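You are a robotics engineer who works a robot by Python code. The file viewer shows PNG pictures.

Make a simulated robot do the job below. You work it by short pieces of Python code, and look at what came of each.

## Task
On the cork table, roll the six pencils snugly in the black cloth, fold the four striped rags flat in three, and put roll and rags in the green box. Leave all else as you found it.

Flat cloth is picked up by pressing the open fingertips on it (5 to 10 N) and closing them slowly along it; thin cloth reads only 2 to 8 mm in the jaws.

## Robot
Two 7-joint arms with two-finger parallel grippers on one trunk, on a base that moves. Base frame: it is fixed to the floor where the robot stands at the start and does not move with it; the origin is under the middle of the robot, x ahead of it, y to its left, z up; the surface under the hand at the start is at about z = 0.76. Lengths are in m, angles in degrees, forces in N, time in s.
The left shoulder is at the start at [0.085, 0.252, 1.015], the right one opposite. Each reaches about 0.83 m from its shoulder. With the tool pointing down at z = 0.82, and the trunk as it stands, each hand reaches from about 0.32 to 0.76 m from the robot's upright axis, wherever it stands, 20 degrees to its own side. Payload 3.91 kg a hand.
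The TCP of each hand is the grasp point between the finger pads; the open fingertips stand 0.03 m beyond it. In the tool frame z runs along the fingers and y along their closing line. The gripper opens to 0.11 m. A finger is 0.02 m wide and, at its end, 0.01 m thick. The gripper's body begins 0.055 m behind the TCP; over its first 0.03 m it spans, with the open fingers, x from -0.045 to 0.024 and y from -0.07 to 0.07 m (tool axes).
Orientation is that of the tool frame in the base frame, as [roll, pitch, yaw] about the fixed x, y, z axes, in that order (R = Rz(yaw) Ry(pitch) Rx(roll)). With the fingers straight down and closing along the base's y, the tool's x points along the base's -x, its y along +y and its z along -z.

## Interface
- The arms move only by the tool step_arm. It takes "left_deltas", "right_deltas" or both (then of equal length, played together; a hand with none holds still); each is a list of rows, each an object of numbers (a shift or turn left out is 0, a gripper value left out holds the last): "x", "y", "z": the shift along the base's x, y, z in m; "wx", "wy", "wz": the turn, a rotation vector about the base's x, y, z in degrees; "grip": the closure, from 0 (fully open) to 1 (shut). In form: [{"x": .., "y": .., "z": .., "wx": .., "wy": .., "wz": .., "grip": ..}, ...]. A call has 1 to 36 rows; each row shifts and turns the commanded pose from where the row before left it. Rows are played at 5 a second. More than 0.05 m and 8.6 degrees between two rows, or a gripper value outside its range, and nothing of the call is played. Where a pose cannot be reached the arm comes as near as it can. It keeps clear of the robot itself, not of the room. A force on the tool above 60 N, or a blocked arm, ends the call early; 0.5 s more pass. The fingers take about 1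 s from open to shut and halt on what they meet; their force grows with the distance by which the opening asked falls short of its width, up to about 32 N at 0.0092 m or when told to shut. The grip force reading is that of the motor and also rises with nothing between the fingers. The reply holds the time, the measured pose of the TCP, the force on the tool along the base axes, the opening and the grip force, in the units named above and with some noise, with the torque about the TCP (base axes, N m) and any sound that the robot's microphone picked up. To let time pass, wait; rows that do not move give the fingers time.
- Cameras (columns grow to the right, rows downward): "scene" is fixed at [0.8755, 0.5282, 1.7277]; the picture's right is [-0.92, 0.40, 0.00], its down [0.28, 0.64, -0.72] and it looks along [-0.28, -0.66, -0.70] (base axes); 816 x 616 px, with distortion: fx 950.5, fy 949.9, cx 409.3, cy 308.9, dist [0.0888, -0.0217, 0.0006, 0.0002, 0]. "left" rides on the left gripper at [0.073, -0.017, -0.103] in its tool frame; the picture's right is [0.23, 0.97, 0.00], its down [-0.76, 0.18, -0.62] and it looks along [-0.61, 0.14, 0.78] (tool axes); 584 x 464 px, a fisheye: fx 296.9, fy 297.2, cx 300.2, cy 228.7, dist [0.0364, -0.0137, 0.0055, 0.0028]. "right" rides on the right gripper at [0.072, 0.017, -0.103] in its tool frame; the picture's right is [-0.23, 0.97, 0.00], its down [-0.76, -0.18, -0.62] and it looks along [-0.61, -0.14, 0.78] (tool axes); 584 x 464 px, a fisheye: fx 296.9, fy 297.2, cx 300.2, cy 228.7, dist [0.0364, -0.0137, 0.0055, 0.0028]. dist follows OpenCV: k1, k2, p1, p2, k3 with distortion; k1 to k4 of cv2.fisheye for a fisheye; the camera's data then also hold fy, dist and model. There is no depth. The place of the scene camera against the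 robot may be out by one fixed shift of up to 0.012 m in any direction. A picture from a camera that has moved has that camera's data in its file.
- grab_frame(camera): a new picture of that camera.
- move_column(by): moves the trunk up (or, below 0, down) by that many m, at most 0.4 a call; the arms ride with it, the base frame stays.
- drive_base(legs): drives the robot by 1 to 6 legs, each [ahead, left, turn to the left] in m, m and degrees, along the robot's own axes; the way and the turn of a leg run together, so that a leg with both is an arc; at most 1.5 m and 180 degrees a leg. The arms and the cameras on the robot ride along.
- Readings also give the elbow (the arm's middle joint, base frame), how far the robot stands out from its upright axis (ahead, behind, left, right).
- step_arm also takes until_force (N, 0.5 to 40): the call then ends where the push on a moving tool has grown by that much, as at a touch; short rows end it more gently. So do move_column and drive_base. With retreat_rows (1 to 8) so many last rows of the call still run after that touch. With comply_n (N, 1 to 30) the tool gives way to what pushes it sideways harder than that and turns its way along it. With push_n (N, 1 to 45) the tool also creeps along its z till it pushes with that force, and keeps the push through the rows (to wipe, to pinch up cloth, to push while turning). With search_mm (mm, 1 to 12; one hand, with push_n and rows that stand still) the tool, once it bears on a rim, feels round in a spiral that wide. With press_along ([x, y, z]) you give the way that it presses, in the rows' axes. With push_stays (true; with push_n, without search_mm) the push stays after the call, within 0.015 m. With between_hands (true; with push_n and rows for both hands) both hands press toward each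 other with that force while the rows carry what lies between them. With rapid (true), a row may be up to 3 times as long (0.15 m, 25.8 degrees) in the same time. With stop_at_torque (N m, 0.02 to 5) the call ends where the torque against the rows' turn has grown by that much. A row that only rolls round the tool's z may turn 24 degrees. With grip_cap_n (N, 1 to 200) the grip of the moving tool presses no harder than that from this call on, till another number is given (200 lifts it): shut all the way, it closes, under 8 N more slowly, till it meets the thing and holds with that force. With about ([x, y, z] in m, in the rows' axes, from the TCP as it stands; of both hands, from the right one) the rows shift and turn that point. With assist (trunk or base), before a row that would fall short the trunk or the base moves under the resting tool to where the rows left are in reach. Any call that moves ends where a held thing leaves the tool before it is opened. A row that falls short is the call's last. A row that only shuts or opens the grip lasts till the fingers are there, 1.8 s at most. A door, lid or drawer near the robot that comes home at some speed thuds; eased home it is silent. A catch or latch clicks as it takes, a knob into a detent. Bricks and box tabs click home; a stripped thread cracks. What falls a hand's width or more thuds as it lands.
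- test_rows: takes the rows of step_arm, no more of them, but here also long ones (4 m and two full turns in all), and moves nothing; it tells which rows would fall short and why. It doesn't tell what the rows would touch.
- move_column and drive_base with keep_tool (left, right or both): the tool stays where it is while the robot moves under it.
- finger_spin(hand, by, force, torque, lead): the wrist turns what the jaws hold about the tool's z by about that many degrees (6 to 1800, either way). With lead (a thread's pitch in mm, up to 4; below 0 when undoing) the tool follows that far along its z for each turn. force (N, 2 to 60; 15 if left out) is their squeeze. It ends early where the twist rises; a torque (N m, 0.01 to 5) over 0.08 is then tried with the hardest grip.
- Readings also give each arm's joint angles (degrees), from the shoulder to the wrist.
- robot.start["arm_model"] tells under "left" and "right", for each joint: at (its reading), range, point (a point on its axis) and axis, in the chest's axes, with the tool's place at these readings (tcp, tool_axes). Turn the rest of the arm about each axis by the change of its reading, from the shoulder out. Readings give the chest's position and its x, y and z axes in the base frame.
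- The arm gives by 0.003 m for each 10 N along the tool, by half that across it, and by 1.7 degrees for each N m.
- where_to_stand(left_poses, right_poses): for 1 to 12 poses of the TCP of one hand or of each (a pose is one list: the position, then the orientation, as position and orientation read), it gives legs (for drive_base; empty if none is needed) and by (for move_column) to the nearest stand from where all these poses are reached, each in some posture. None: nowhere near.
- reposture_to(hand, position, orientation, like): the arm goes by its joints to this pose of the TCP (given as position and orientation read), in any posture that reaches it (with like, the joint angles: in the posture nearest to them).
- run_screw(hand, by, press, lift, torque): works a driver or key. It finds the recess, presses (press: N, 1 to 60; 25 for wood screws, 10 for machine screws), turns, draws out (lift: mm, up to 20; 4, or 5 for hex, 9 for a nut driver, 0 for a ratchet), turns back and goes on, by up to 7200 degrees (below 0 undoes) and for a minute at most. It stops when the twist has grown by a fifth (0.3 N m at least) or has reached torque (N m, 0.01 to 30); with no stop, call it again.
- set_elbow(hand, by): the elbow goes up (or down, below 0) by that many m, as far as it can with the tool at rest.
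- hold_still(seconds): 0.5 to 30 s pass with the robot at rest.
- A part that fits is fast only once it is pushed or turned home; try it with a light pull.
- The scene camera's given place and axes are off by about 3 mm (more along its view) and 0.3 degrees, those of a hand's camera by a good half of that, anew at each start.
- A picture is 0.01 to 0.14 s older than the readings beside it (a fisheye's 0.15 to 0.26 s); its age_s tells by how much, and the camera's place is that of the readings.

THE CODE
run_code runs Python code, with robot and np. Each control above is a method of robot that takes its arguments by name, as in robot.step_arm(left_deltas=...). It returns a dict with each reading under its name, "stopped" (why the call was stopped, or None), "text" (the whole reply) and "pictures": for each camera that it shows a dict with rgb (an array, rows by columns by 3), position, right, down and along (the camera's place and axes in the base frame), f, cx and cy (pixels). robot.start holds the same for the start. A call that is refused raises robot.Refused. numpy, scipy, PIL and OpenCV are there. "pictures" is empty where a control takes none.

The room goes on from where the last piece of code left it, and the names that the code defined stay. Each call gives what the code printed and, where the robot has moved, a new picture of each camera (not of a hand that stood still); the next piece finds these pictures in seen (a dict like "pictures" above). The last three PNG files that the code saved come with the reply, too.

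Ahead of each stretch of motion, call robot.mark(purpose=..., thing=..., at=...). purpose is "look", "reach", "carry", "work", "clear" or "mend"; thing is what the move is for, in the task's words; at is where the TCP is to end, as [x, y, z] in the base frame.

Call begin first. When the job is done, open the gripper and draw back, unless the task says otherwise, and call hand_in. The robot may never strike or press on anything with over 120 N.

Request:
begin()

```text
The code runs in /workdir/runs/start0.
t: 0.0
left_position: [0.4331, 0.0065, 0.9968]
left_orientation: [179.8, 0.1, -179.9]
left_force: [0.0, 0.0, 0.0]
left_ft_torque: [0.0, 0.0, 0.0]
left_gripper_width: 0.11
left_grip_force: 0.0
left_joint angles: [146.0, 14.7, -84.0, 99.6, -67.9, 97.6, -92.5]
left_elbow: [0.391, 0.308, 1.136]
right_position: [0.3617, -0.3617, 1.0095]
right_orientation: [179.7, -0.3, 179.9]
right_force: [0.0, 0.0, 0.0]
right_ft_torque: [0.0, 0.0, 0.0]
right_gripper_width: 0.11
right_grip_force: 0.1
right_joint angles: [29.2, 112.5, 30.7, 124.5, -57.3, 95.8, -136.3]
right_elbow: [0.1249, -0.554, 1.1532]
trunk travel left (down, up): [-0.274, 0.24]
robot x, y, heading: [-0.0018, 0.0017, -0.3]
stands out: [0.49, 0.32, 0.36, 0.63]
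chest position: [0.0684, 0.0, 1.0261]
chest axes: [[0.8198, 0.0, -0.5727], [0.0, 1.0, 0.0], [0.5727, 0.0, 0.8198]]
at 0 s; pictures: scene, right, left
```

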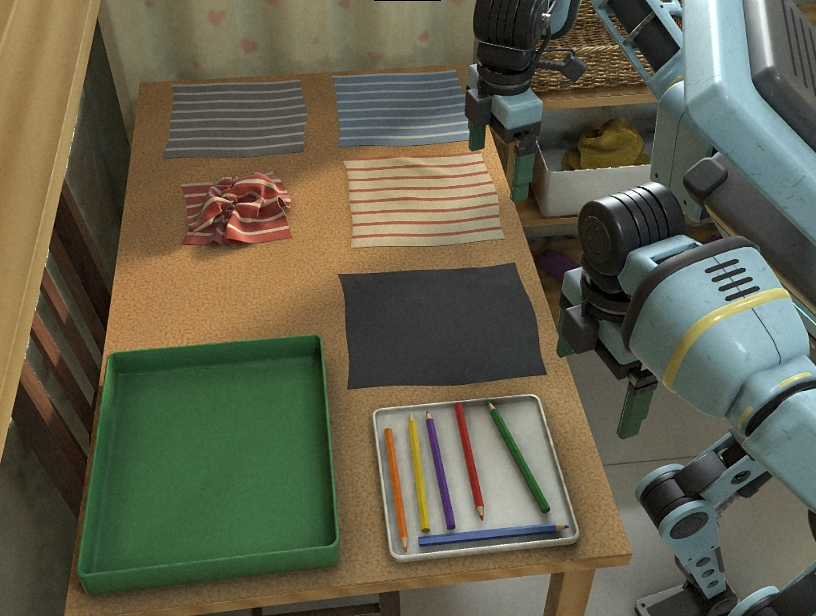

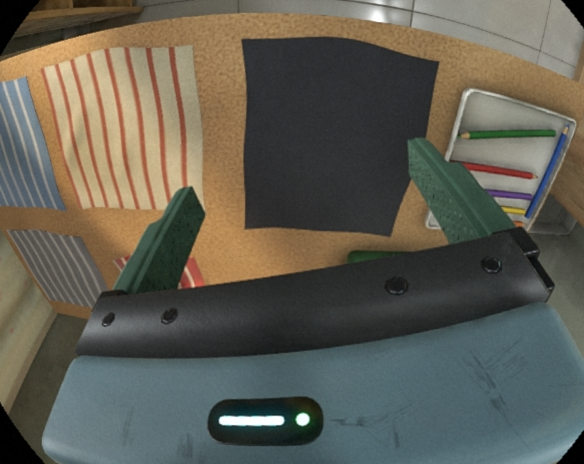

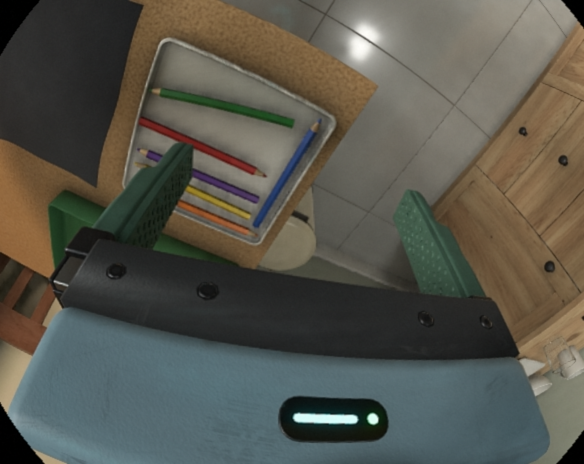

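```python
import cv2, json
from PIL import Image
print(robot.start.keys())
for k,p in robot.start['pictures'].items():
    print(k,{a:(b if a!='rgb' else b.shape) for a,b in p.items()})
print(robot.start['arm_model'])
import os; print(os.listdir('.'))
print([m for m in dir(robot) if not m.startswith('_')])
```

```text
dict_keys(['stopped', 'text', 't', 'left_position', 'left_orientation', 'left_force', 'left_ft_torque', 'left_gripper_width', 'left_grip_force', 'left_joint angles', 'left_elbow', 'right_position', 'right_orientation', 'right_force', 'right_ft_torque', 'right_gripper_width', 'right_grip_force', 'right_joint angles', 'right_elbow', 'trunk travel left (down, up)', 'robot x, y, heading', 'stands out', 'chest position', 'chest axes', 'pictures', 'arm_model'])
scene {'position': array([0.8755, 0.5282, 1.7277]), 'right': array([-0.9177,  0.3973,  0.    ]), 'down': array([ 0.2772,  0.6404, -0.7163]), 'along': array([-0.2846, -0.6573, -0.6978]), 'f': 950.5, 'cx': 409.3, 'cy': 308.9, 'fy': 949.9, 'dist': array([ 0.0888, -0.0217,  0.0006,  0.0002,  0.    ]), 'model': 'radial', 'age_s': 0.039, 'rgb': (616, 816, 3)}
right {'position': array([ 0.2905, -0.3447,  1.1128]), 'right': array([0.2301, 0.9731, 0.0041]), 'down': array([ 0.7646, -0.1833,  0.6178]), 'along': array([ 0.602 , -0.139 , -0.7863]), 'f': 296.9, 'cx': 300.2, 'cy': 228.7, 'fy': 297.2, 'dist': array([ 0.0364, -0.0137,  0.0055,  0.0028]), 'model': 'fisheye', 'age_s': 0.156, 'rgb': (464, 584, 3)}
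left {'position': array([ 0.3598, -0.0102,  1.1003]), 'right': array([-0.2292,  0.9734,  0.0031]), 'down': array([0.7599, 0.1769, 0.6256]), 'along': array([ 0.6084,  0.1457, -0.7802]), 'f': 296.9, 'cx': 300.2, 'cy': 228.7, 'fy': 297.2, 'dist': array([ 0.0364, -0.0137,  0.0055,  0.0028]), 'model': 'fisheye', 'age_s': 0.181, 'rgb': (464, 584, 3)}
{'left': {'at': [146.03, 14.7, -83.98, 99.58, -67.95, 97.56, -92.46], 'range': [[-66.0, 170.0], [-23.0, 147.0], [-147.0, 147.0], [2.0, 144.0], [-164.0, 164.0], [-115.0, 115.0], [-172.0, 172.0]], 'point': [[0.02, 0.182, 0.0], [0.02, 0.252, 0.0], [0.074, 0.2773, 0.0801], [0.2015, 0.3076, 0.275], [0.2142, 0.2129, 0.3129], [0.2065, 0.0059, 0.3402], [0.2381, 0.0061, 0.2952]], 'axis': [[0.0, -1.0, 0.0], [-0.8293, 0.0, 0.5588], [-0.5405, -0.2537, -0.8022], [0.8396, -0.1014, -0.5337], [0.0367, 0.9908, -0.1306], [0.8176, 0.0454, 0.5741], [-0.5745, -0.0037, 0.8185]], 'slides': [False, False, False, False, False, False, False], 'tcp': [0.3156, 0.0066, 0.1847], 'tool_axes': [[-0.8185, -0.0025, -0.5745], [-0.0042, 1.0, 0.0016], [0.5745, 0.0037, -0.8185]]}, 'right': {'at': [29.19, 112.48, 30.72, 124.54, -57.3, 95.78, -136.34], 'range': [[-66.0, 170.0], [-23.0, 147.0], [-147.0, 147.0], [2.0, 144.0], [-164.0, 164.0], [-115.0, 115.0], [-172.0, 172.0]], 'point': [[0.02, -0.182, 0.0], [0.02, -0.252, 0.0], [0.0014, -0.3443, 0.0333], [-0.0264, -0.5537, 0.136], [0.0303, -0.5059, 0.2071], [0.1419, -0.3628, 0.3107], [0.1732, -0.3625, 0.2654]], 'axis': [[0.0, -1.0, 0.0], [-0.873, 0.0, -0.4877], [-0.1865, -0.924, 0.3337], [-0.8334, 0.3286, 0.4443], [0.5342, 0.6848, 0.4956], [-0.5692, 0.7249, -0.3881], [0.5681, 0.0055, -0.823]], 'slides': [False, False, False, False, False, False, False], 'tcp': [0.2498, -0.3618, 0.1543], 'tool_axes': [[-0.823, 0.0021, -0.5681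], [-0.0014, 1.0, 0.0057], [0.5681, 0.0055, -0.823]]}}
['now.json', '.link', '.new', '.mark', '.shown', 'printed.txt', 'pics']
['Refused', 'start']
at 0 s; pictures: none, as the robot has not moved
```

```python
from scipy.spatial.transform import Rotation as Rot
def K(p): return np.array([[p['f'],0,p['cx']],[0,p['fy'],p['cy']],[0,0,1.]])
def Rc(p): return np.array([p['right'],p['down'],p['along']])
def proj(p,X):
    X=np.asarray(X,float).reshape(-1,3)
    c=(X-p['position'])@Rc(p).T
    if p['model']=='fisheye':
        r=np.hypot(c[:,0],c[:,1]); th=np.arctan2(r,c[:,2]); k=p['dist']
        td=th*(1+k[0]*th**2+k[1]*th**4+k[2]*th**6+k[3]*th**8)
        s=td/np.maximum(r,1e-9)
        return np.stack([p['f']*c[:,0]*s+p['cx'],p['fy']*c[:,1]*s+p['cy']],1)
    x=c[:,0]/c[:,2];y=c[:,1]/c[:,2];k1,k2,p1,p2,k3=p['dist'];r2=x*x+y*y
    f=1+k1*r2+k2*r2**2+k3*r2**3
    xd=x*f+2*p1*x*y+p2*(r2+2*x*x); yd=y*f+p1*(r2+2*y*y)+2*p2*x*y
    return np.stack([p['f']*xd+p['cx'],p['fy']*yd+p['cy']],1)
def ray(p,uv):
    uv=np.asarray(uv,float).reshape(-1,1,2)
    if p['model']=='fisheye':
        xd=(uv[:,0,0]-p['cx'])/p['f']; yd=(uv[:,0,1]-p['cy'])/p['fy']; td=np.hypot(xd,yd); th=td.copy(); k=p['dist']
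        for _ in range(30): th=td/(1+k[0]*th**2+k[1]*th**4+k[2]*th**6+k[3]*th**8)
        s=np.sin(th)/np.maximum(td,1e-9)
        d=np.stack([xd*s,yd*s,np.cos(th)],1)
    else:
        n=cv2.undistortPoints(uv,K(p),np.array(p['dist']))[:,0]
        d=np.c_[n,np.ones(len(n))]
    d=d@Rc(p); return d/np.linalg.norm(d,axis=1,keepdims=True)
def onz(p,uv,z):
    d=ray(p,uv); t=(z-p['position'][2])/d[:,2]
    return p['position']+d*t[:,None]
def tri(ps,uvs):
    A=np.zeros((3,3));b=np.zeros(3);L=[]
    for p,uv in zip(ps,uvs):
        d=ray(p,uv)[0];M=np.eye(3)-np.outer(d,d);A+=M;b+=M@p['position'];L.append((M,p['position']))
    X=np.linalg.solve(A,b); return X,[float(np.linalg.norm(M@(X-o))) for M,o in L]
def top(p,z,xr,yr,res=0.001,grid=0.05,name=None):
    # picture: up = +x, left = +y
    xs=np.arange(xr[1],xr[0],-res); ys=np.arange(yr[1],yr[0],-res)
    Xg,Yg=np.meshgrid(xs,ys,indexing='ij')
    uv=proj(p,np.stack([Xg.ravel(),Yg.ravel(),np.full(Xg.size,z)],1)).reshape(*Xg.shape,2).astype(np.float32)
    im=cv2.remap(np.ascontiguousarray(p['rgb']),uv[...,0],uv[...,1],cv2.INTER_CUBIC)
    if grid:
        ov=im.copy()
        for x in np.arange(np.ceil(xr[0]/grid)*grid,xr[1],grid):
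            r=int(round((xr[1]-x)/res)); cv2.line(ov,(0,r),(im.shape[1],r),(0,255,255),1)
        for y in np.arange(np.ceil(yr[0]/grid)*grid,yr[1],grid):
            c=int(round((yr[1]-y)/res)); cv2.line(ov,(c,0),(c,im.shape[0]),(0,255,255),1)
        im=cv2.addWeighted(ov,0.3,im,0.7,0)
        for x in np.arange(np.ceil(xr[0]/grid)*grid,xr[1],grid):
            r=int(round((xr[1]-x)/res)); cv2.putText(im,'%.2f'%x,(2,r-2),0,0.4,(255,255,255),1)
        for y in np.arange(np.ceil(yr[0]/grid)*grid,yr[1],grid):
            c=int(round((yr[1]-y)/res)); cv2.putText(im,'%.2f'%y,(c+2,12),0,0.4,(255,255,255),1)
    if name: Image.fromarray(im).save(name)
    return im
def crop(p,box,s,name):
    im=Image.fromarray(p['rgb']).crop(box); im=im.resize((int(im.width*s),int(im.height*s)),Image.BICUBIC); im.save(name)
S0=robot.start['pictures']
top(S0['scene'],0.76,(0.25,1.0),(-0.85,0.4),0.001,name='t0.png')
top(S0['right'],0.76,(0.25,1.0),(-0.85,0.4),0.001,name='t1.png')
top(S0['left'],0.76,(0.25,1.0),(-0.85,0.4),0.001,name='t2.png')
```

```text
at 0 s; pictures: t0.png, t1.png, t2.png
```

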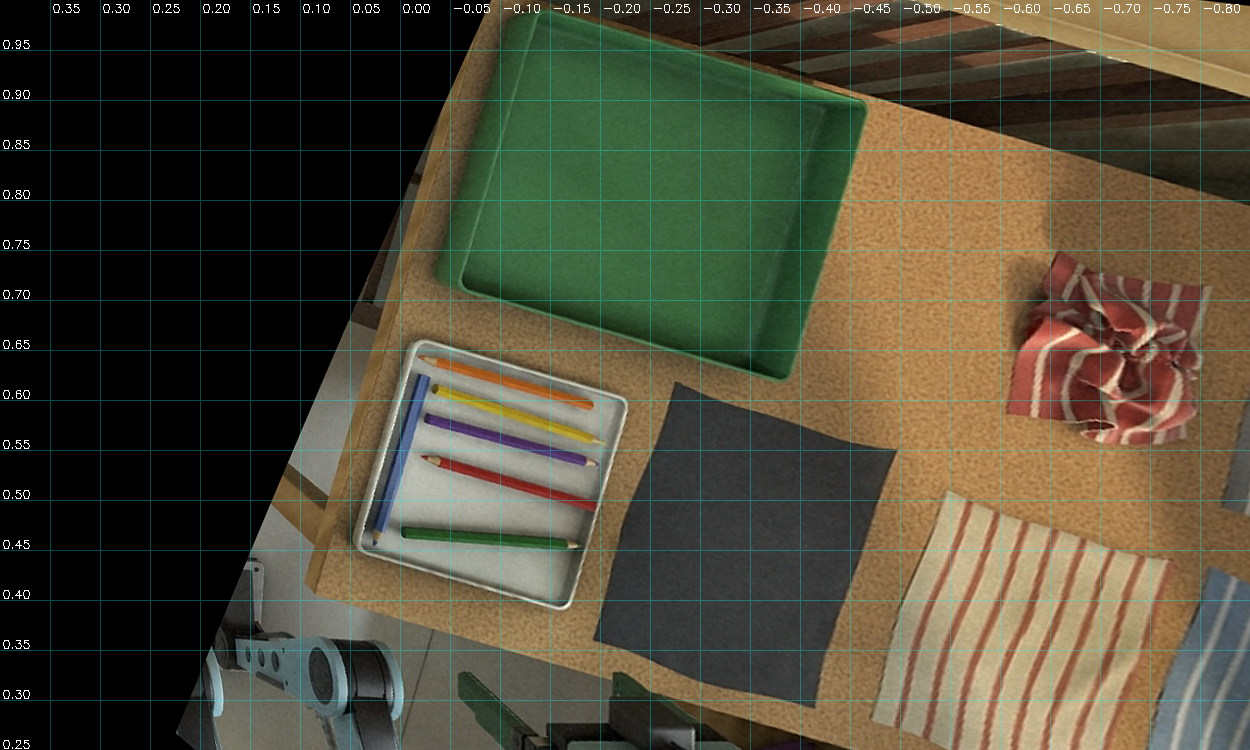

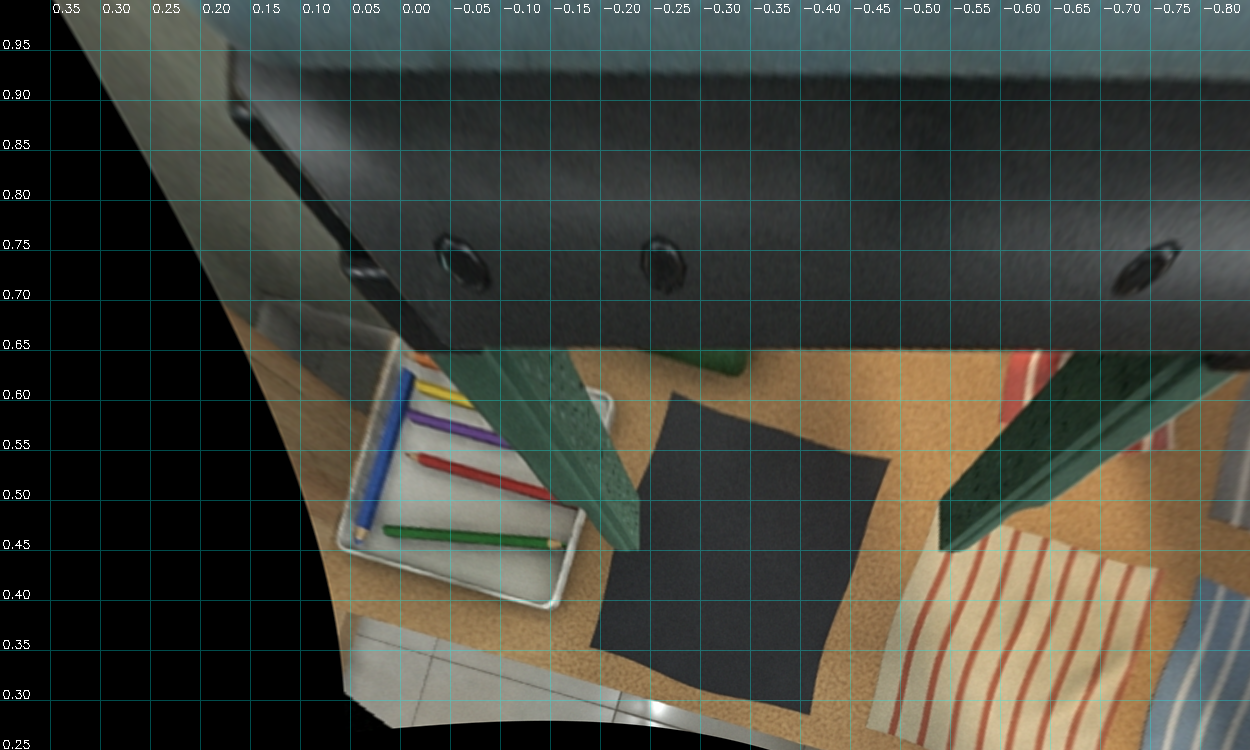

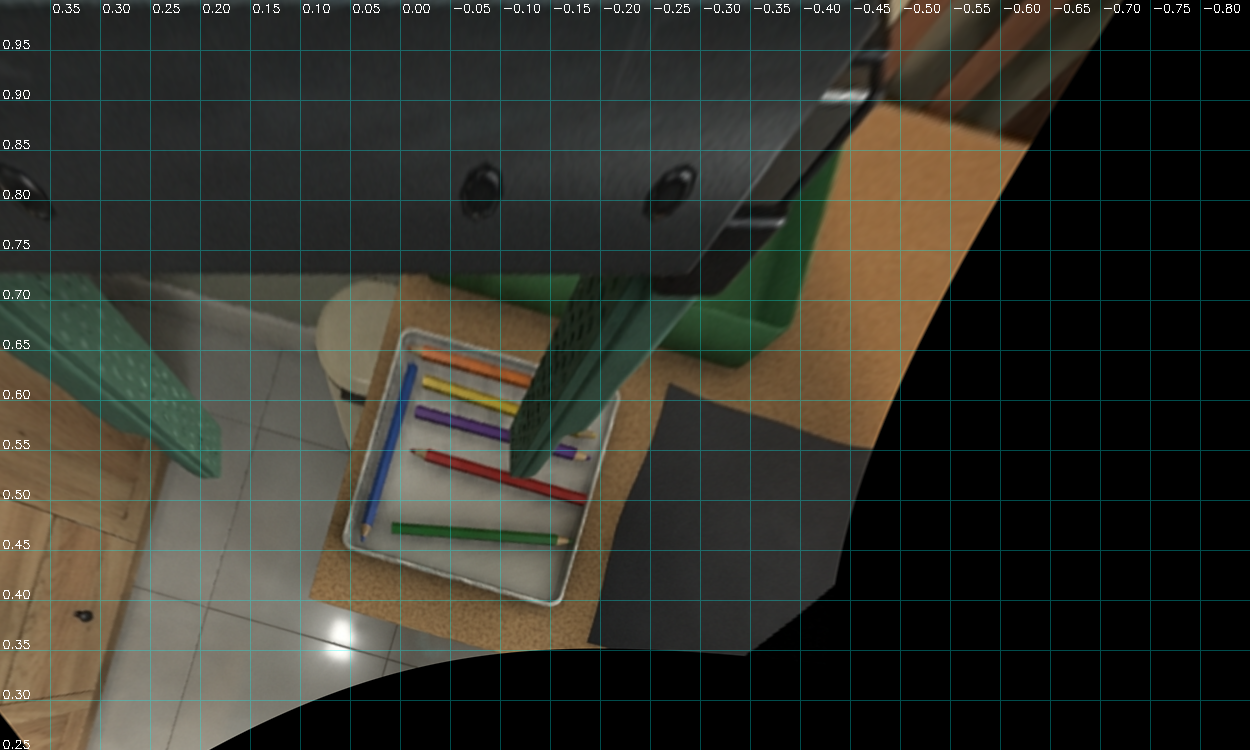

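```python
crop(S0['scene'],(320,240,650,580),3.5,'a.png')
crop(S0['scene'],(130,50,530,270),3.2,'b.png')
crop(S0['left'],(90,10,400,290),3.6,'c.png')
sc=S0['scene'];rt=S0['right'];lf=S0['left']
for a,b in [((338.5,274.5),(245,228)),((515,263),(243,39)),((546,375),(438.5,62)),((348,389),(391,236)),((481,153.5),(43,68)),((503,239),(192,45))]:
    print(tri([sc,rt],[a,b]))
print(tri([sc,lf],[(631,553),(377,86)]))
print(tri([sc,lf,rt],[(348,389),(97,186),(391,236)]),tri([lf,rt],[(97,186),(391,236)]))
print(tri([sc,lf,rt],[(546,375),(143,5),(438.5,62)]),tri([lf,rt],[(143,5),(438.5,62)]))
```

```text
(array([ 0.54683749, -0.49445846,  0.75486606]), [0.004189168754979251, 0.0041891687549791504])
(array([ 0.28914171, -0.40951807,  0.75960013]), [0.0035552954922972464, 0.0035552954922972654])
(array([ 0.35756979, -0.19092686,  0.75843507]), [0.0035048067597195126, 0.0035048067597195434])
(array([ 0.61477317, -0.27219092,  0.75772931]), [0.004232528787872373, 0.004232528787872241])
(array([ 0.20259784, -0.70200141,  0.74798023]), [0.002985836525612981, 0.002985836525613108])
(array([ 0.27680129, -0.4703993 ,  0.7556209 ]), [0.004674432497101187, 0.004674432497101436])
(array([0.40550814, 0.08804007, 0.76212532]), [0.003183652023591148, 0.003183652023591183])
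(array([ 0.61581835, -0.27095445,  0.75713218]), [0.004941223506890415, 0.002316346246784135, 0.003916428227572017]) (array([ 0.61573596, -0.26903681,  0.75493258]), [0.0019148267251379906, 0.0019148267251380764])
(array([ 0.35785527, -0.18995423,  0.75737496]), [0.0039601833012825665, 0.0017023905787185674, 0.0033519830682478594]) (array([ 0.3566487 , -0.18829045,  0.75623554]), [0.0016399098601782133, 0.0016399098601781687])
at 0 s; pictures: a.png, b.png, c.png
```

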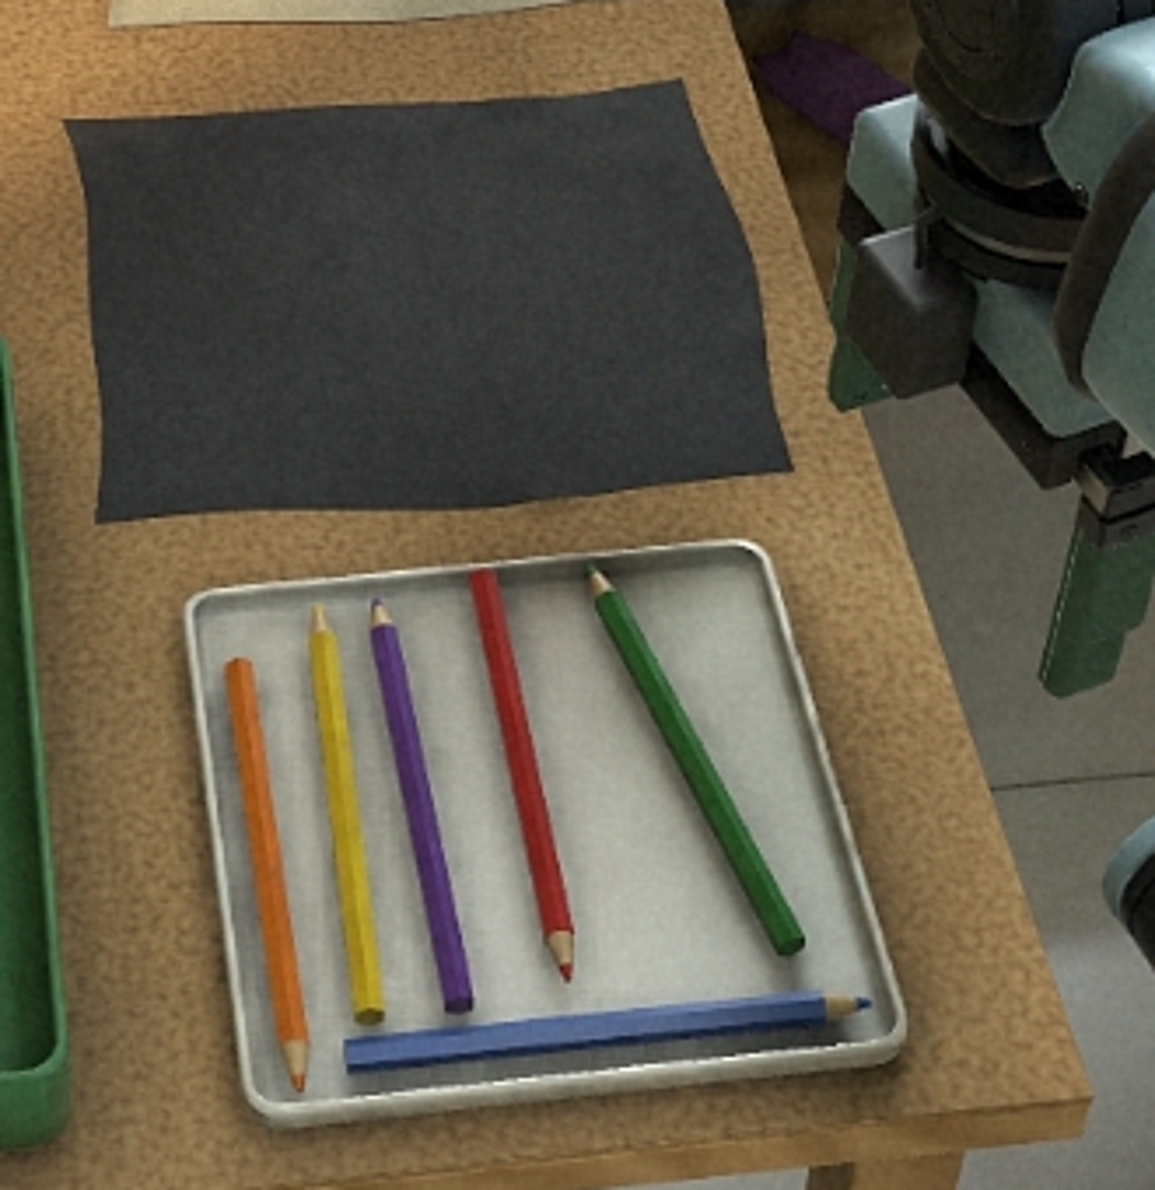

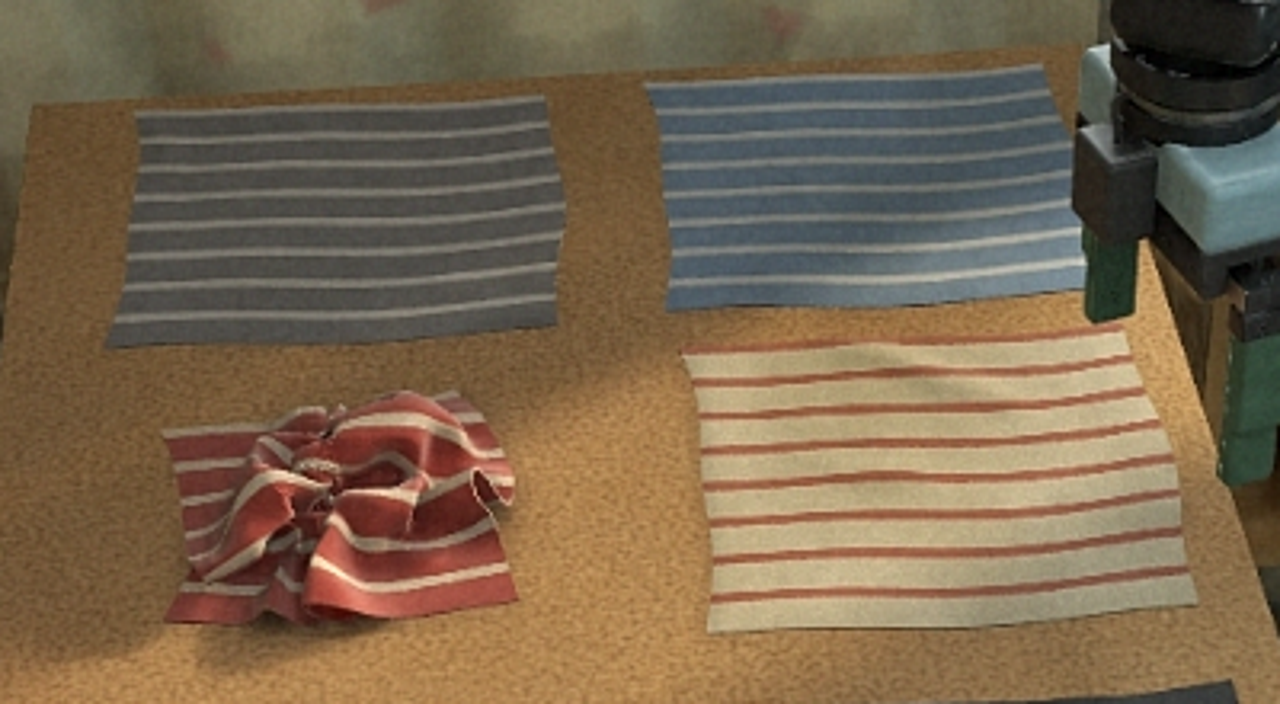

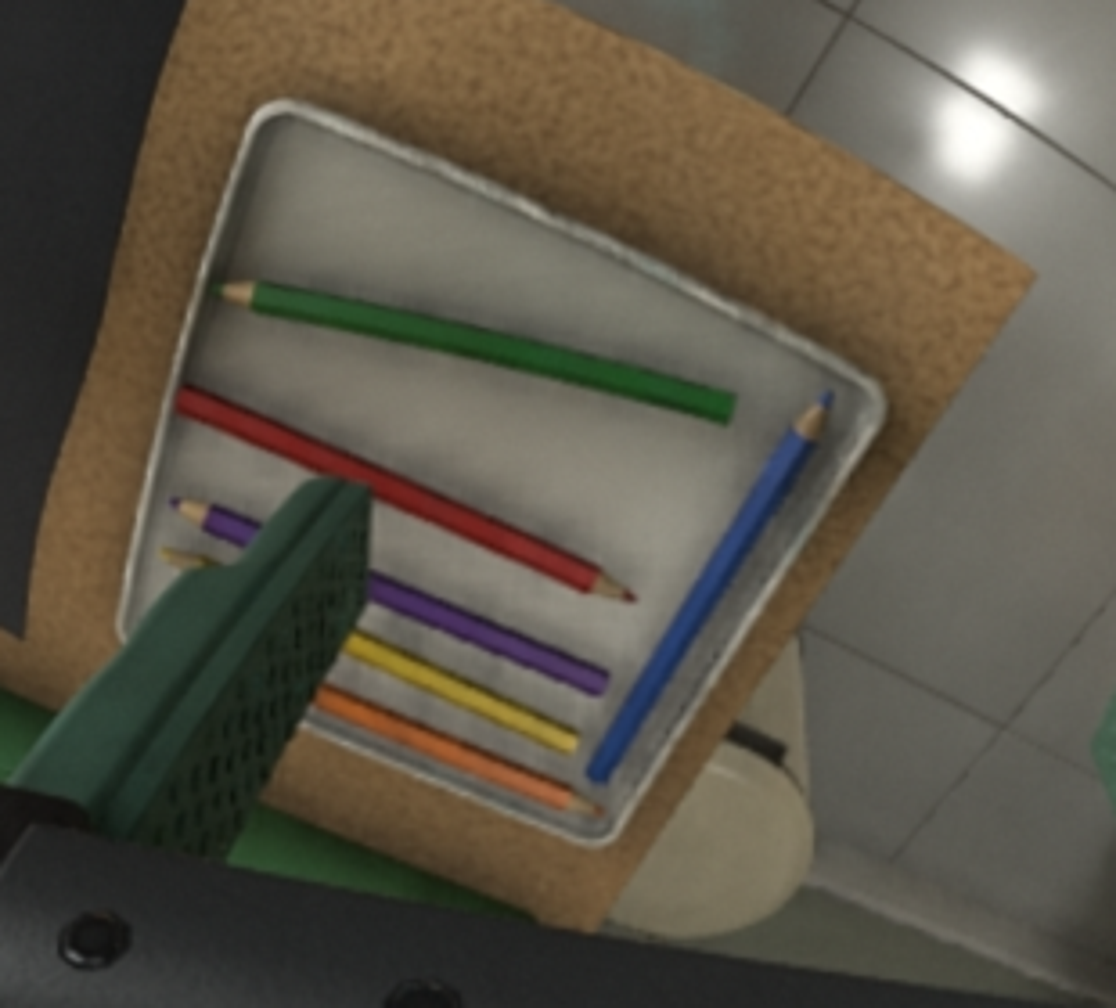

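```python
e=onz(sc,[(631,553),(462,67),(140,82),(66,600)],0.757); print(e)
d=e[0]-e[1]; print(np.degrees(np.arctan2(d[0],d[1]))); d=e[3]-e[2]; print(np.degrees(np.arctan2(d[0],d[1])))
A0=-15.8
RT=Rot.from_euler('z',A0,degrees=True).as_matrix()   # table -> base
def B(u,v=None,z=None):
    X=np.array([u,v,z],float) if v is not None else np.asarray(u,float)
    return X@RT.T
def T(X): return np.asarray(X,float)@RT
def topT(p,z,ur,vr,res=0.001,grid=0.05,name=None,gain=1.0,marks=None):
    xs=np.arange(ur[1],ur[0],-res); ys=np.arange(vr[1],vr[0],-res)
    Xg,Yg=np.meshgrid(xs,ys,indexing='ij')
    uv=proj(p,B(np.stack([Xg.ravel(),Yg.ravel(),np.full(Xg.size,z)],1))).reshape(*Xg.shape,2).astype(np.float32)
    im=cv2.remap(np.ascontiguousarray(p['rgb']),uv[...,0],uv[...,1],cv2.INTER_CUBIC)
    if gain!=1: im=(255*(im/255.)**(1/gain)).astype(np.uint8)
    if grid:
        ov=im.copy()
        gx=np.arange(np.ceil(ur[0]/grid)*grid,ur[1],grid); gy=np.arange(np.ceil(vr[0]/grid)*grid,vr[1],grid)
        for x in gx:
            r=int(round((ur[1]-x)/res)); cv2.line(ov,(0,r),(im.shape[1],r),(0,255,255),1)
        for y in gy:
            c=int(round((vr[1]-y)/res)); cv2.line(ov,(c,0),(c,im.shape[0]),(0,255,255),1)
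        im=cv2.addWeighted(ov,0.25,im,0.75,0)
        for x in gx:
            r=int(round((ur[1]-x)/res)); cv2.putText(im,'%.2f'%x,(2,r-2),0,0.4,(255,255,255),1)
        for y in gy:
            c=int(round((vr[1]-y)/res)); cv2.putText(im,'%.2f'%y,(c+2,12),0,0.4,(255,255,255),1)
    for m in (marks or []):
        cv2.drawMarker(im,(int(round((vr[1]-m[1])/res)),int(round((ur[1]-m[0])/res))),(255,0,255),cv2.MARKER_CROSS,12,1)
    if name: Image.fromarray(im).save(name)
    return im
topT(sc,0.757,(0.3,1.05),(-1.1,0.27),0.001,name='t0.png')
topT(sc,0.764,(0.35,0.70),(-0.36,0.22),0.0005,grid=0.02,name='t1.png')
topT(lf,0.764,(0.35,0.70),(-0.36,0.22),0.0005,grid=0.02,name='t2.png')
```

```text
[[ 0.4056245   0.0838227   0.757     ]
 [ 0.11341782 -0.97116741  0.757     ]
 [ 0.70480413 -1.16142662  0.757     ]
 [ 1.00759622 -0.11548969  0.757     ]]
15.481441255418485
16.145393891038566
at 0 s; pictures: t0.png, t1.png, t2.png
```

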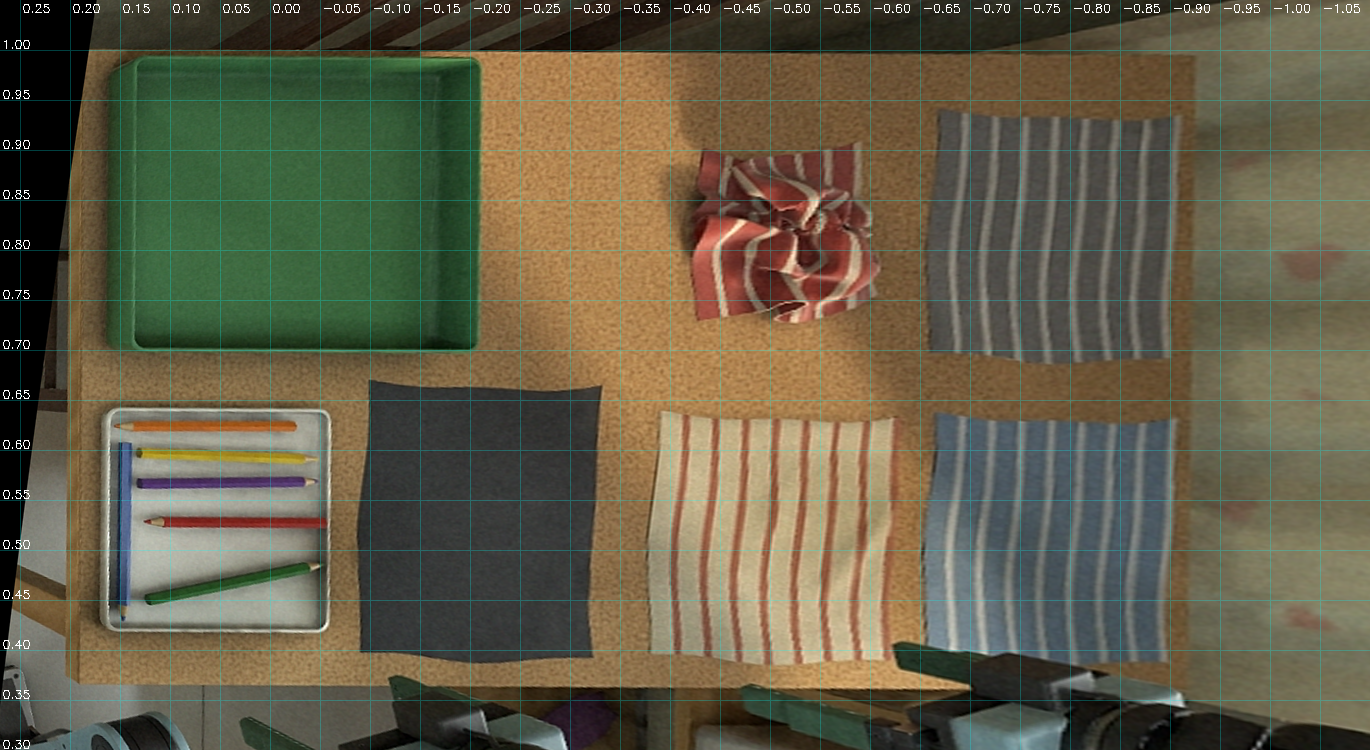

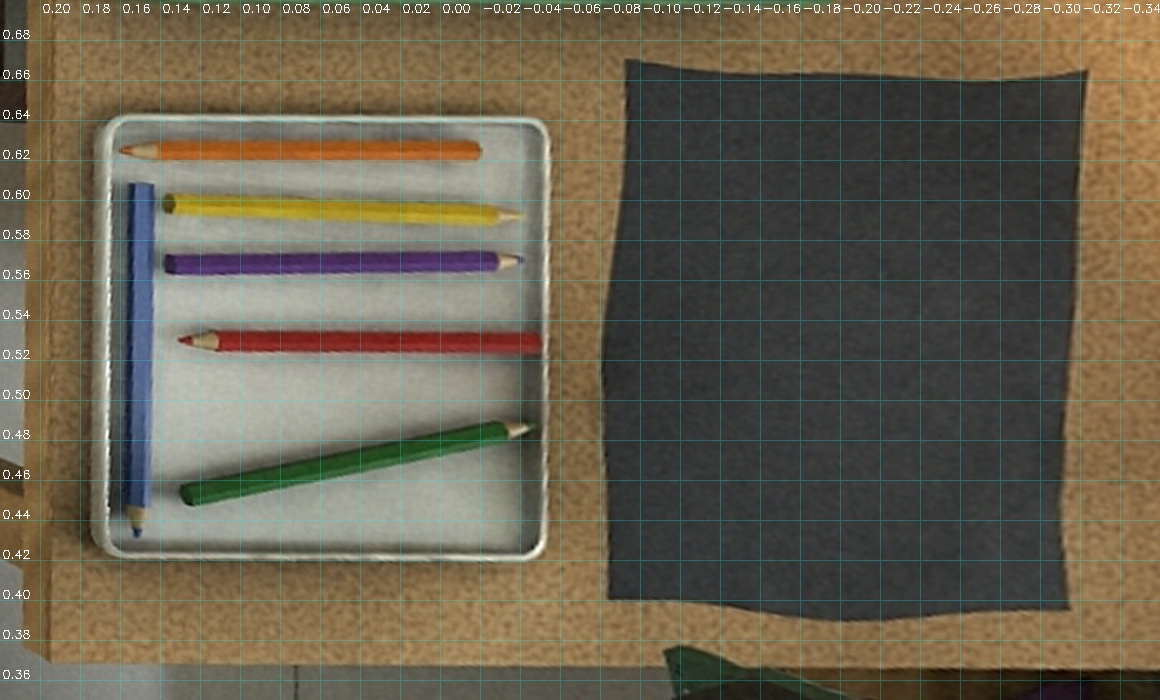

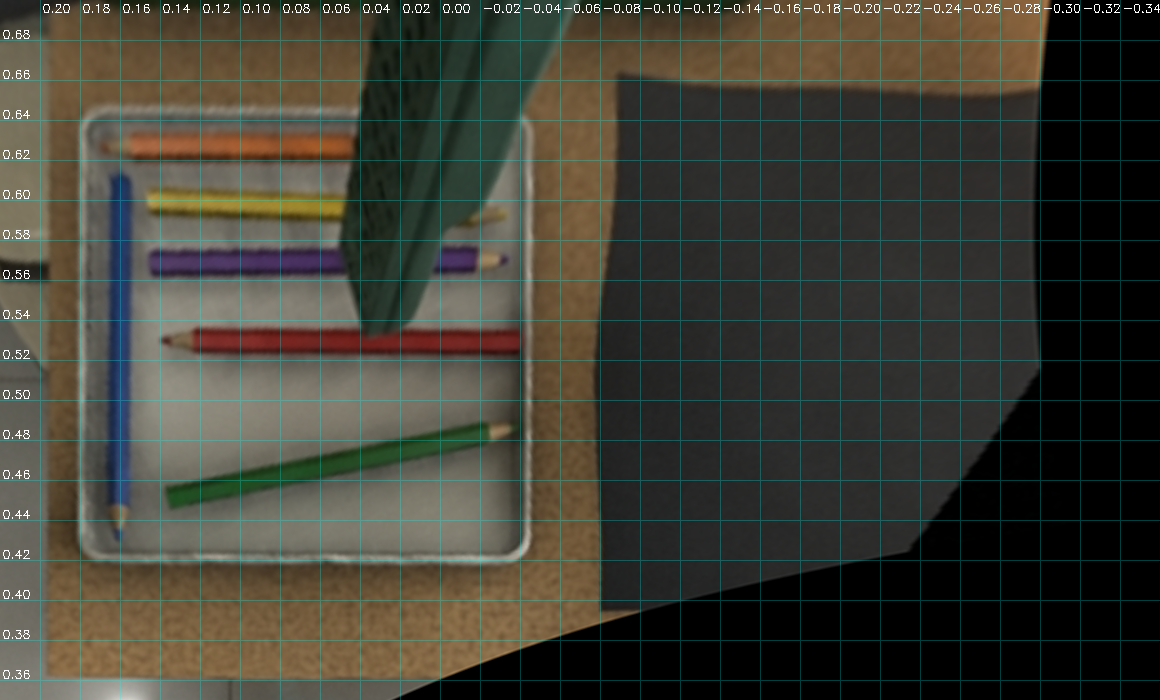

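```python
im=Image.fromarray((255*(sc['rgb']/255.)**0.7).astype(np.uint8))
im.crop((500,380,816,616)).resize((1264,944),Image.BICUBIC).save('a.png')
im.crop((440,0,816,320)).resize((1128,960),Image.BICUBIC).save('b.png')
Image.fromarray((255*(rt['rgb']/255.)**0.7).astype(np.uint8)).resize((1168,928),Image.BICUBIC).save('c.png')
def ony(p,uv,y):
    d=ray(p,uv); t=(y-p['position'][1])/d[:,1]
    return p['position']+d*t[:,None]
for y in (0.0,0.05,0.1): print(y,ony(sc,[(637,490),(690,520),(720,600),(745,440),(636,600)],y).round(3))
for z in (0,0.1): print(z,T(onz(sc,[(636,600),(560,240),(560,300),(530,225),(650,215)],z)).round(3))
def ori(R): return list(Rot.from_matrix(R).as_euler('xyz',degrees=True))
def RtoolT(yaw,tilt=0,lean=0):
    # table frame: fingers down, tool x at 'yaw' degrees; tilt about +v (top toward +u), lean about +u
    c,s=np.cos(np.radians(yaw)),np.sin(np.radians(yaw))
    x=np.array([c,s,0]);z=np.array([0,0,-1.]);y=np.cross(z,x)
    return RT@Rot.from_euler('x',lean,degrees=True).as_matrix()@Rot.from_euler('y',tilt,degrees=True).as_matrix()@np.c_[x,y,z]
def pose(u,v,z,yaw,tilt=0,lean=0): return list(B(u,v,z))+ori(RtoolT(yaw,tilt,lean))
r=robot.where_to_stand(left_poses=[pose(0.92,-0.69,0.79,90),pose(0.70,-0.69,0.79,90)],right_poses=[pose(0.92,-0.87,0.79,270),pose(0.70,-0.87,0.79,270)]); print(r['text'])
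r=robot.where_to_stand(left_poses=[pose(0.62,0.06,0.79,90),pose(0.40,-0.14,0.79,90)],right_poses=[pose(0.40,-0.27,0.79,270),pose(0.62,-0.27,0.79,270)]); print(r['text'])
```

```text
0.0 [[0.337 0.    0.732]
 [0.228 0.    0.601]
 [0.097 0.    0.294]
 [0.181 0.    0.754]
 [0.281 0.    0.423]]
0.05 [[0.388 0.05  0.826]
 [0.289 0.05  0.707]
 [0.171 0.05  0.43 ]
 [0.247 0.05  0.846]
 [0.337 0.05  0.546]]
0.1 [[0.439 0.1   0.92 ]
 [0.35  0.1   0.814]
 [0.245 0.1   0.566]
 [0.313 0.1   0.938]
 [0.393 0.1   0.67 ]]
0 [[ 0.131 -0.141  0.   ]
 [ 0.008 -1.23   0.   ]
 [ 0.067 -0.992  0.   ]
 [ 0.076 -1.306 -0.   ]
 [-0.274 -1.304  0.   ]]
0.1 [[ 0.164 -0.089  0.1  ]
 [ 0.048 -1.116  0.1  ]
 [ 0.104 -0.891  0.1  ]
 [ 0.112 -1.188  0.1  ]
 [-0.218 -1.185  0.1  ]]
legs: None
by: None
legs: [[0.0, -0.075, 0.0], [0.0, 0.0, -15.0]]
by: -0.1
at 0 s; pictures: scene, a.png, b.png, c.png
```

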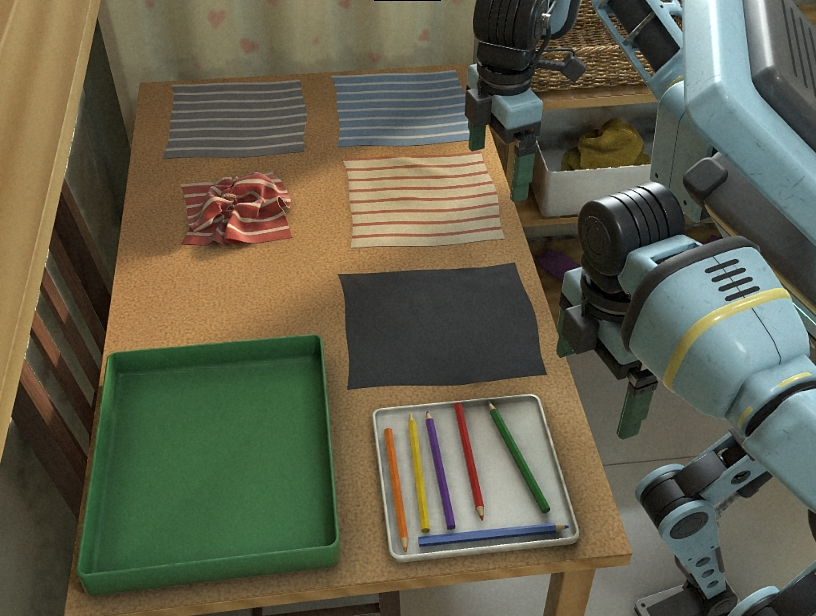

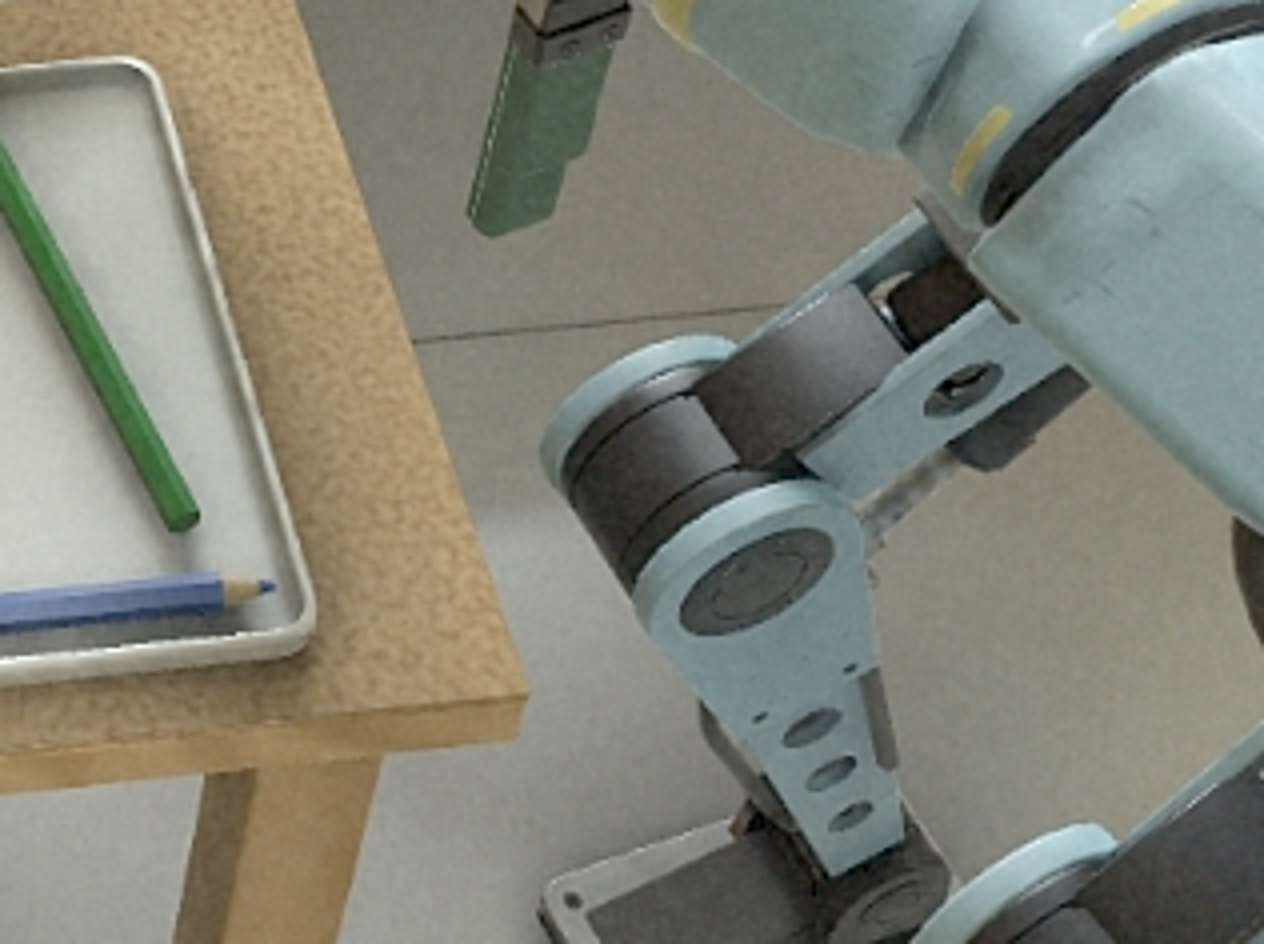

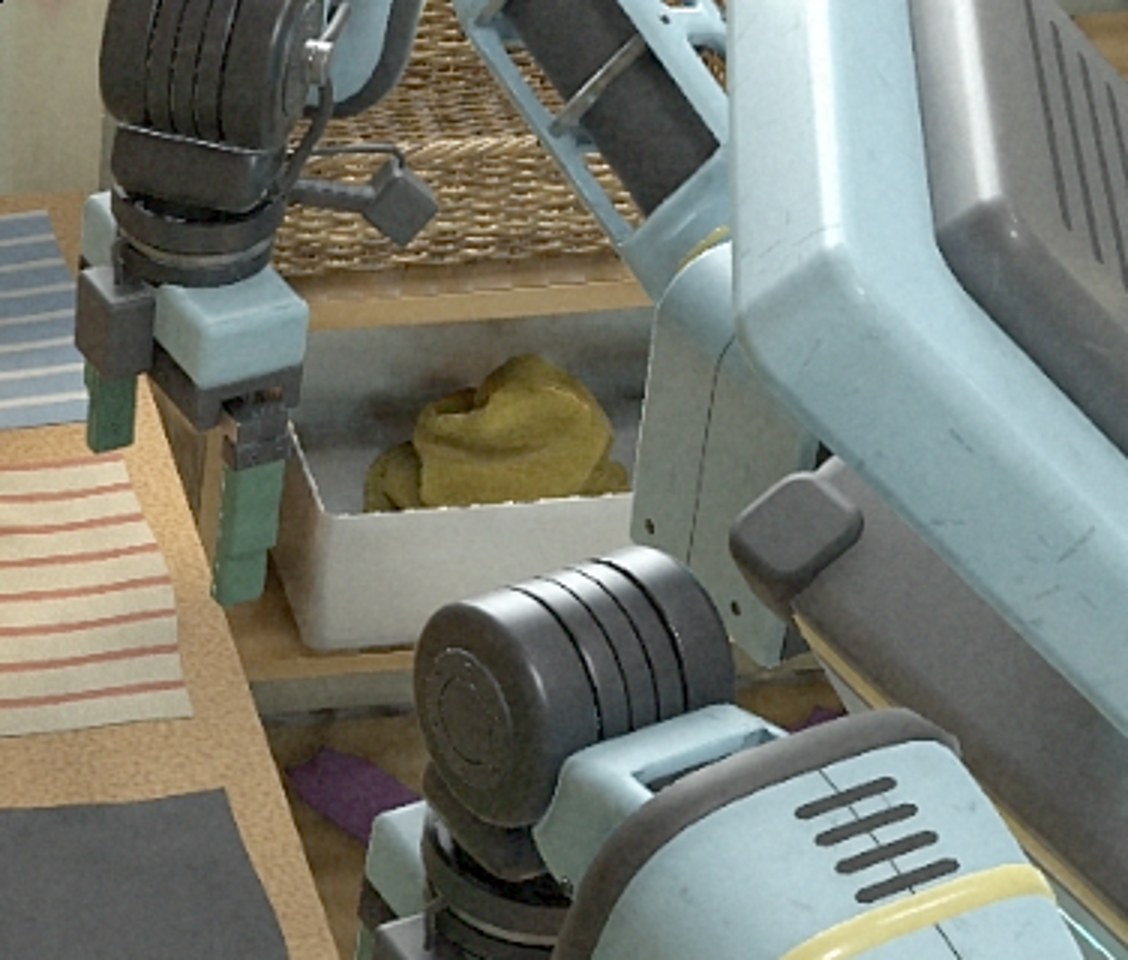

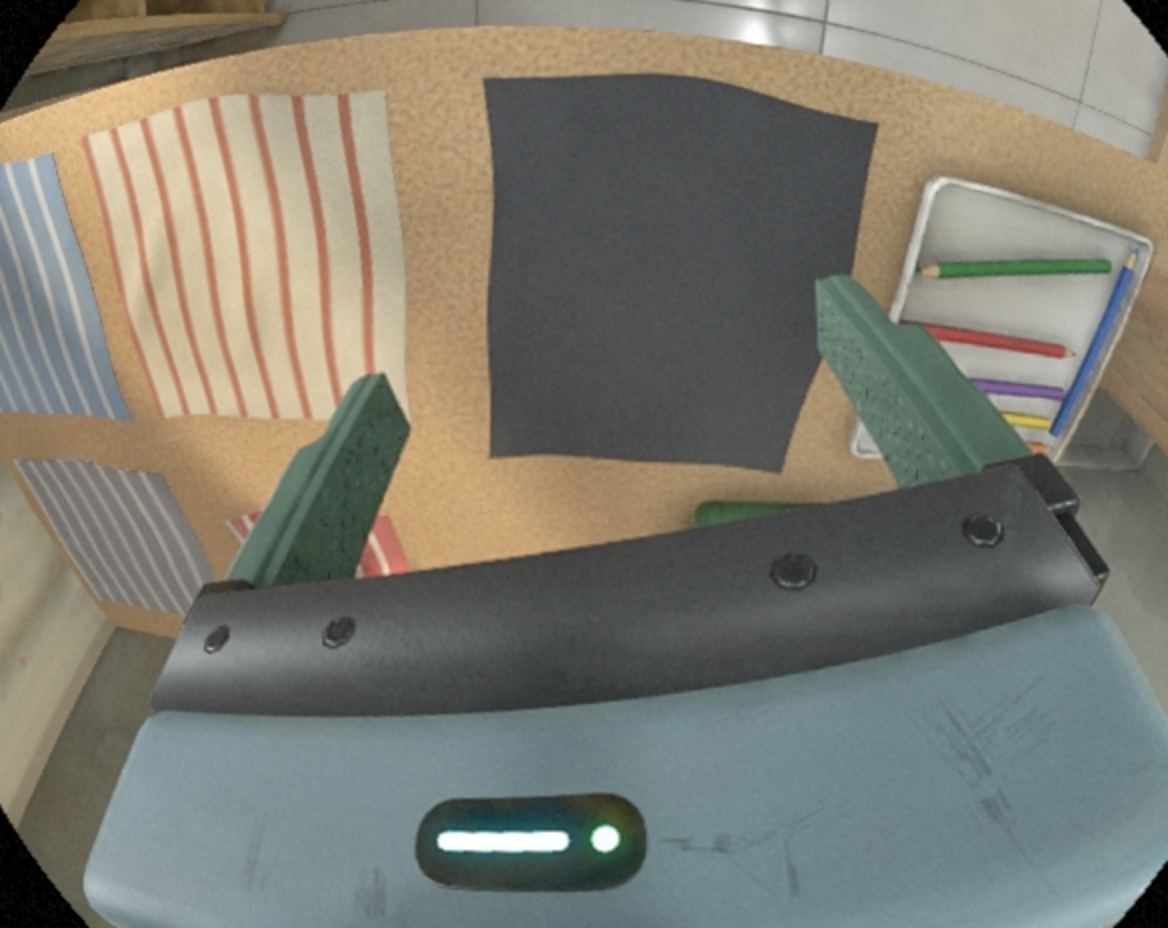

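```python
def Rof(o): return Rot.from_euler('xyz',o,degrees=True).as_matrix()
def tipcorners(pos,R,w):
    P=[]
    for s in (-1,1):
        for y,x in ((w/2,-0.01),(w/2,0.01),(w/2+0.01,0.01),(w/2+0.01,-0.01)):
            P.append(np.array(pos)+R@np.array([x,s*y,0.03]))
    return np.array(P)
def overlay(p,pts,box,s,name):
    im=cv2.resize(np.ascontiguousarray((255*(p['rgb']/255.)**0.7).astype(np.uint8)[box[1]:box[3],box[0]:box[2]]),None,fx=s,fy=s,interpolation=cv2.INTER_CUBIC)
    for q in proj(p,pts):
        cv2.circle(im,(int((q[0]-box[0]+0.5)*s),int((q[1]-box[1]+0.5)*s)),3,(255,0,255),-1)
    Image.fromarray(im).save(name)
st=robot.start
PL=tipcorners(st['left_position'],Rof(st['left_orientation']),0.11); PR=tipcorners(st['right_position'],Rof(st['right_orientation']),0.11)
overlay(sc,PL,(540,320,680,460),7,'a.png'); overlay(sc,PR,(440,100,560,220),8,'b.png'); overlay(lf,PL,(120,100,480,260),3.5,'c.png')
print(proj(sc,PL).round(1),proj(sc,PR).round(1))
AM=st['arm_model']
def fk(h,q):
    m=AM[h]; R=np.eye(3); t=np.zeros(3); pts=[];axs=[]
    for i in range(7):
        a=np.array(m['axis'][i]);a=a/np.linalg.norm(a);p=np.array(m['point'][i])
        pts.append(R@p+t);axs.append(R@a)
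        Ri=Rot.from_rotvec(a*np.radians(q[i]-m['at'][i])).as_matrix()
        t=t+R@(p-Ri@p); R=R@Ri
    return R@np.array(m['tcp'])+t, R@np.array(m['tool_axes']).T, np.array(pts), np.array(axs)
C=np.array(st['chest axes']).T; c0=np.array(st['chest position'])
for h in ('left','right'):
    p,R,pts,ax=fk(h,st[h+'_joint angles']); print(C@p+c0,ori(C@R)); print((pts@C.T+c0).round(3))
```

```text
[[563.9 360.6]
 [580.  355.3]
 [575.2 349.2]
 [559.3 354.5]
 [619.8 434.5]
 [636.9 428.3]
 [642.5 435.6]
 [625.4 441.8]] [[473.9 154.6]
 [487.2 151.1]
 [483.9 147.2]
 [470.7 150.6]
 [511.9 200.3]
 [525.8 196.4]
 [529.5 200.8]
 [515.6 204.8]]
[0.43266364 0.00677827 0.99644427] [np.float64(179.72402672453347), np.float64(0.04302754480411423), np.float64(-179.91406146580252)]
[[0.085 0.182 1.015]
 [0.085 0.252 1.015]
 [0.175 0.277 1.049]
 [0.391 0.308 1.136]
 [0.423 0.213 1.16 ]
 [0.433 0.006 1.186]
 [0.433 0.006 1.131]]
[ 0.36163957 -0.3619709   1.00964519] [np.float64(179.70349141892422), np.float64(-0.3313746584374432), np.float64(179.80087179272562)]
[[ 0.085 -0.182  1.015]
 [ 0.085 -0.252  1.015]
 [ 0.089 -0.344  1.053]
 [ 0.125 -0.554  1.153]
 [ 0.212 -0.506  1.179]
 [ 0.363 -0.363  1.2  ]
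 [ 0.362 -0.363  1.145]]
at 0 s; pictures: a.png, b.png, c.png
```

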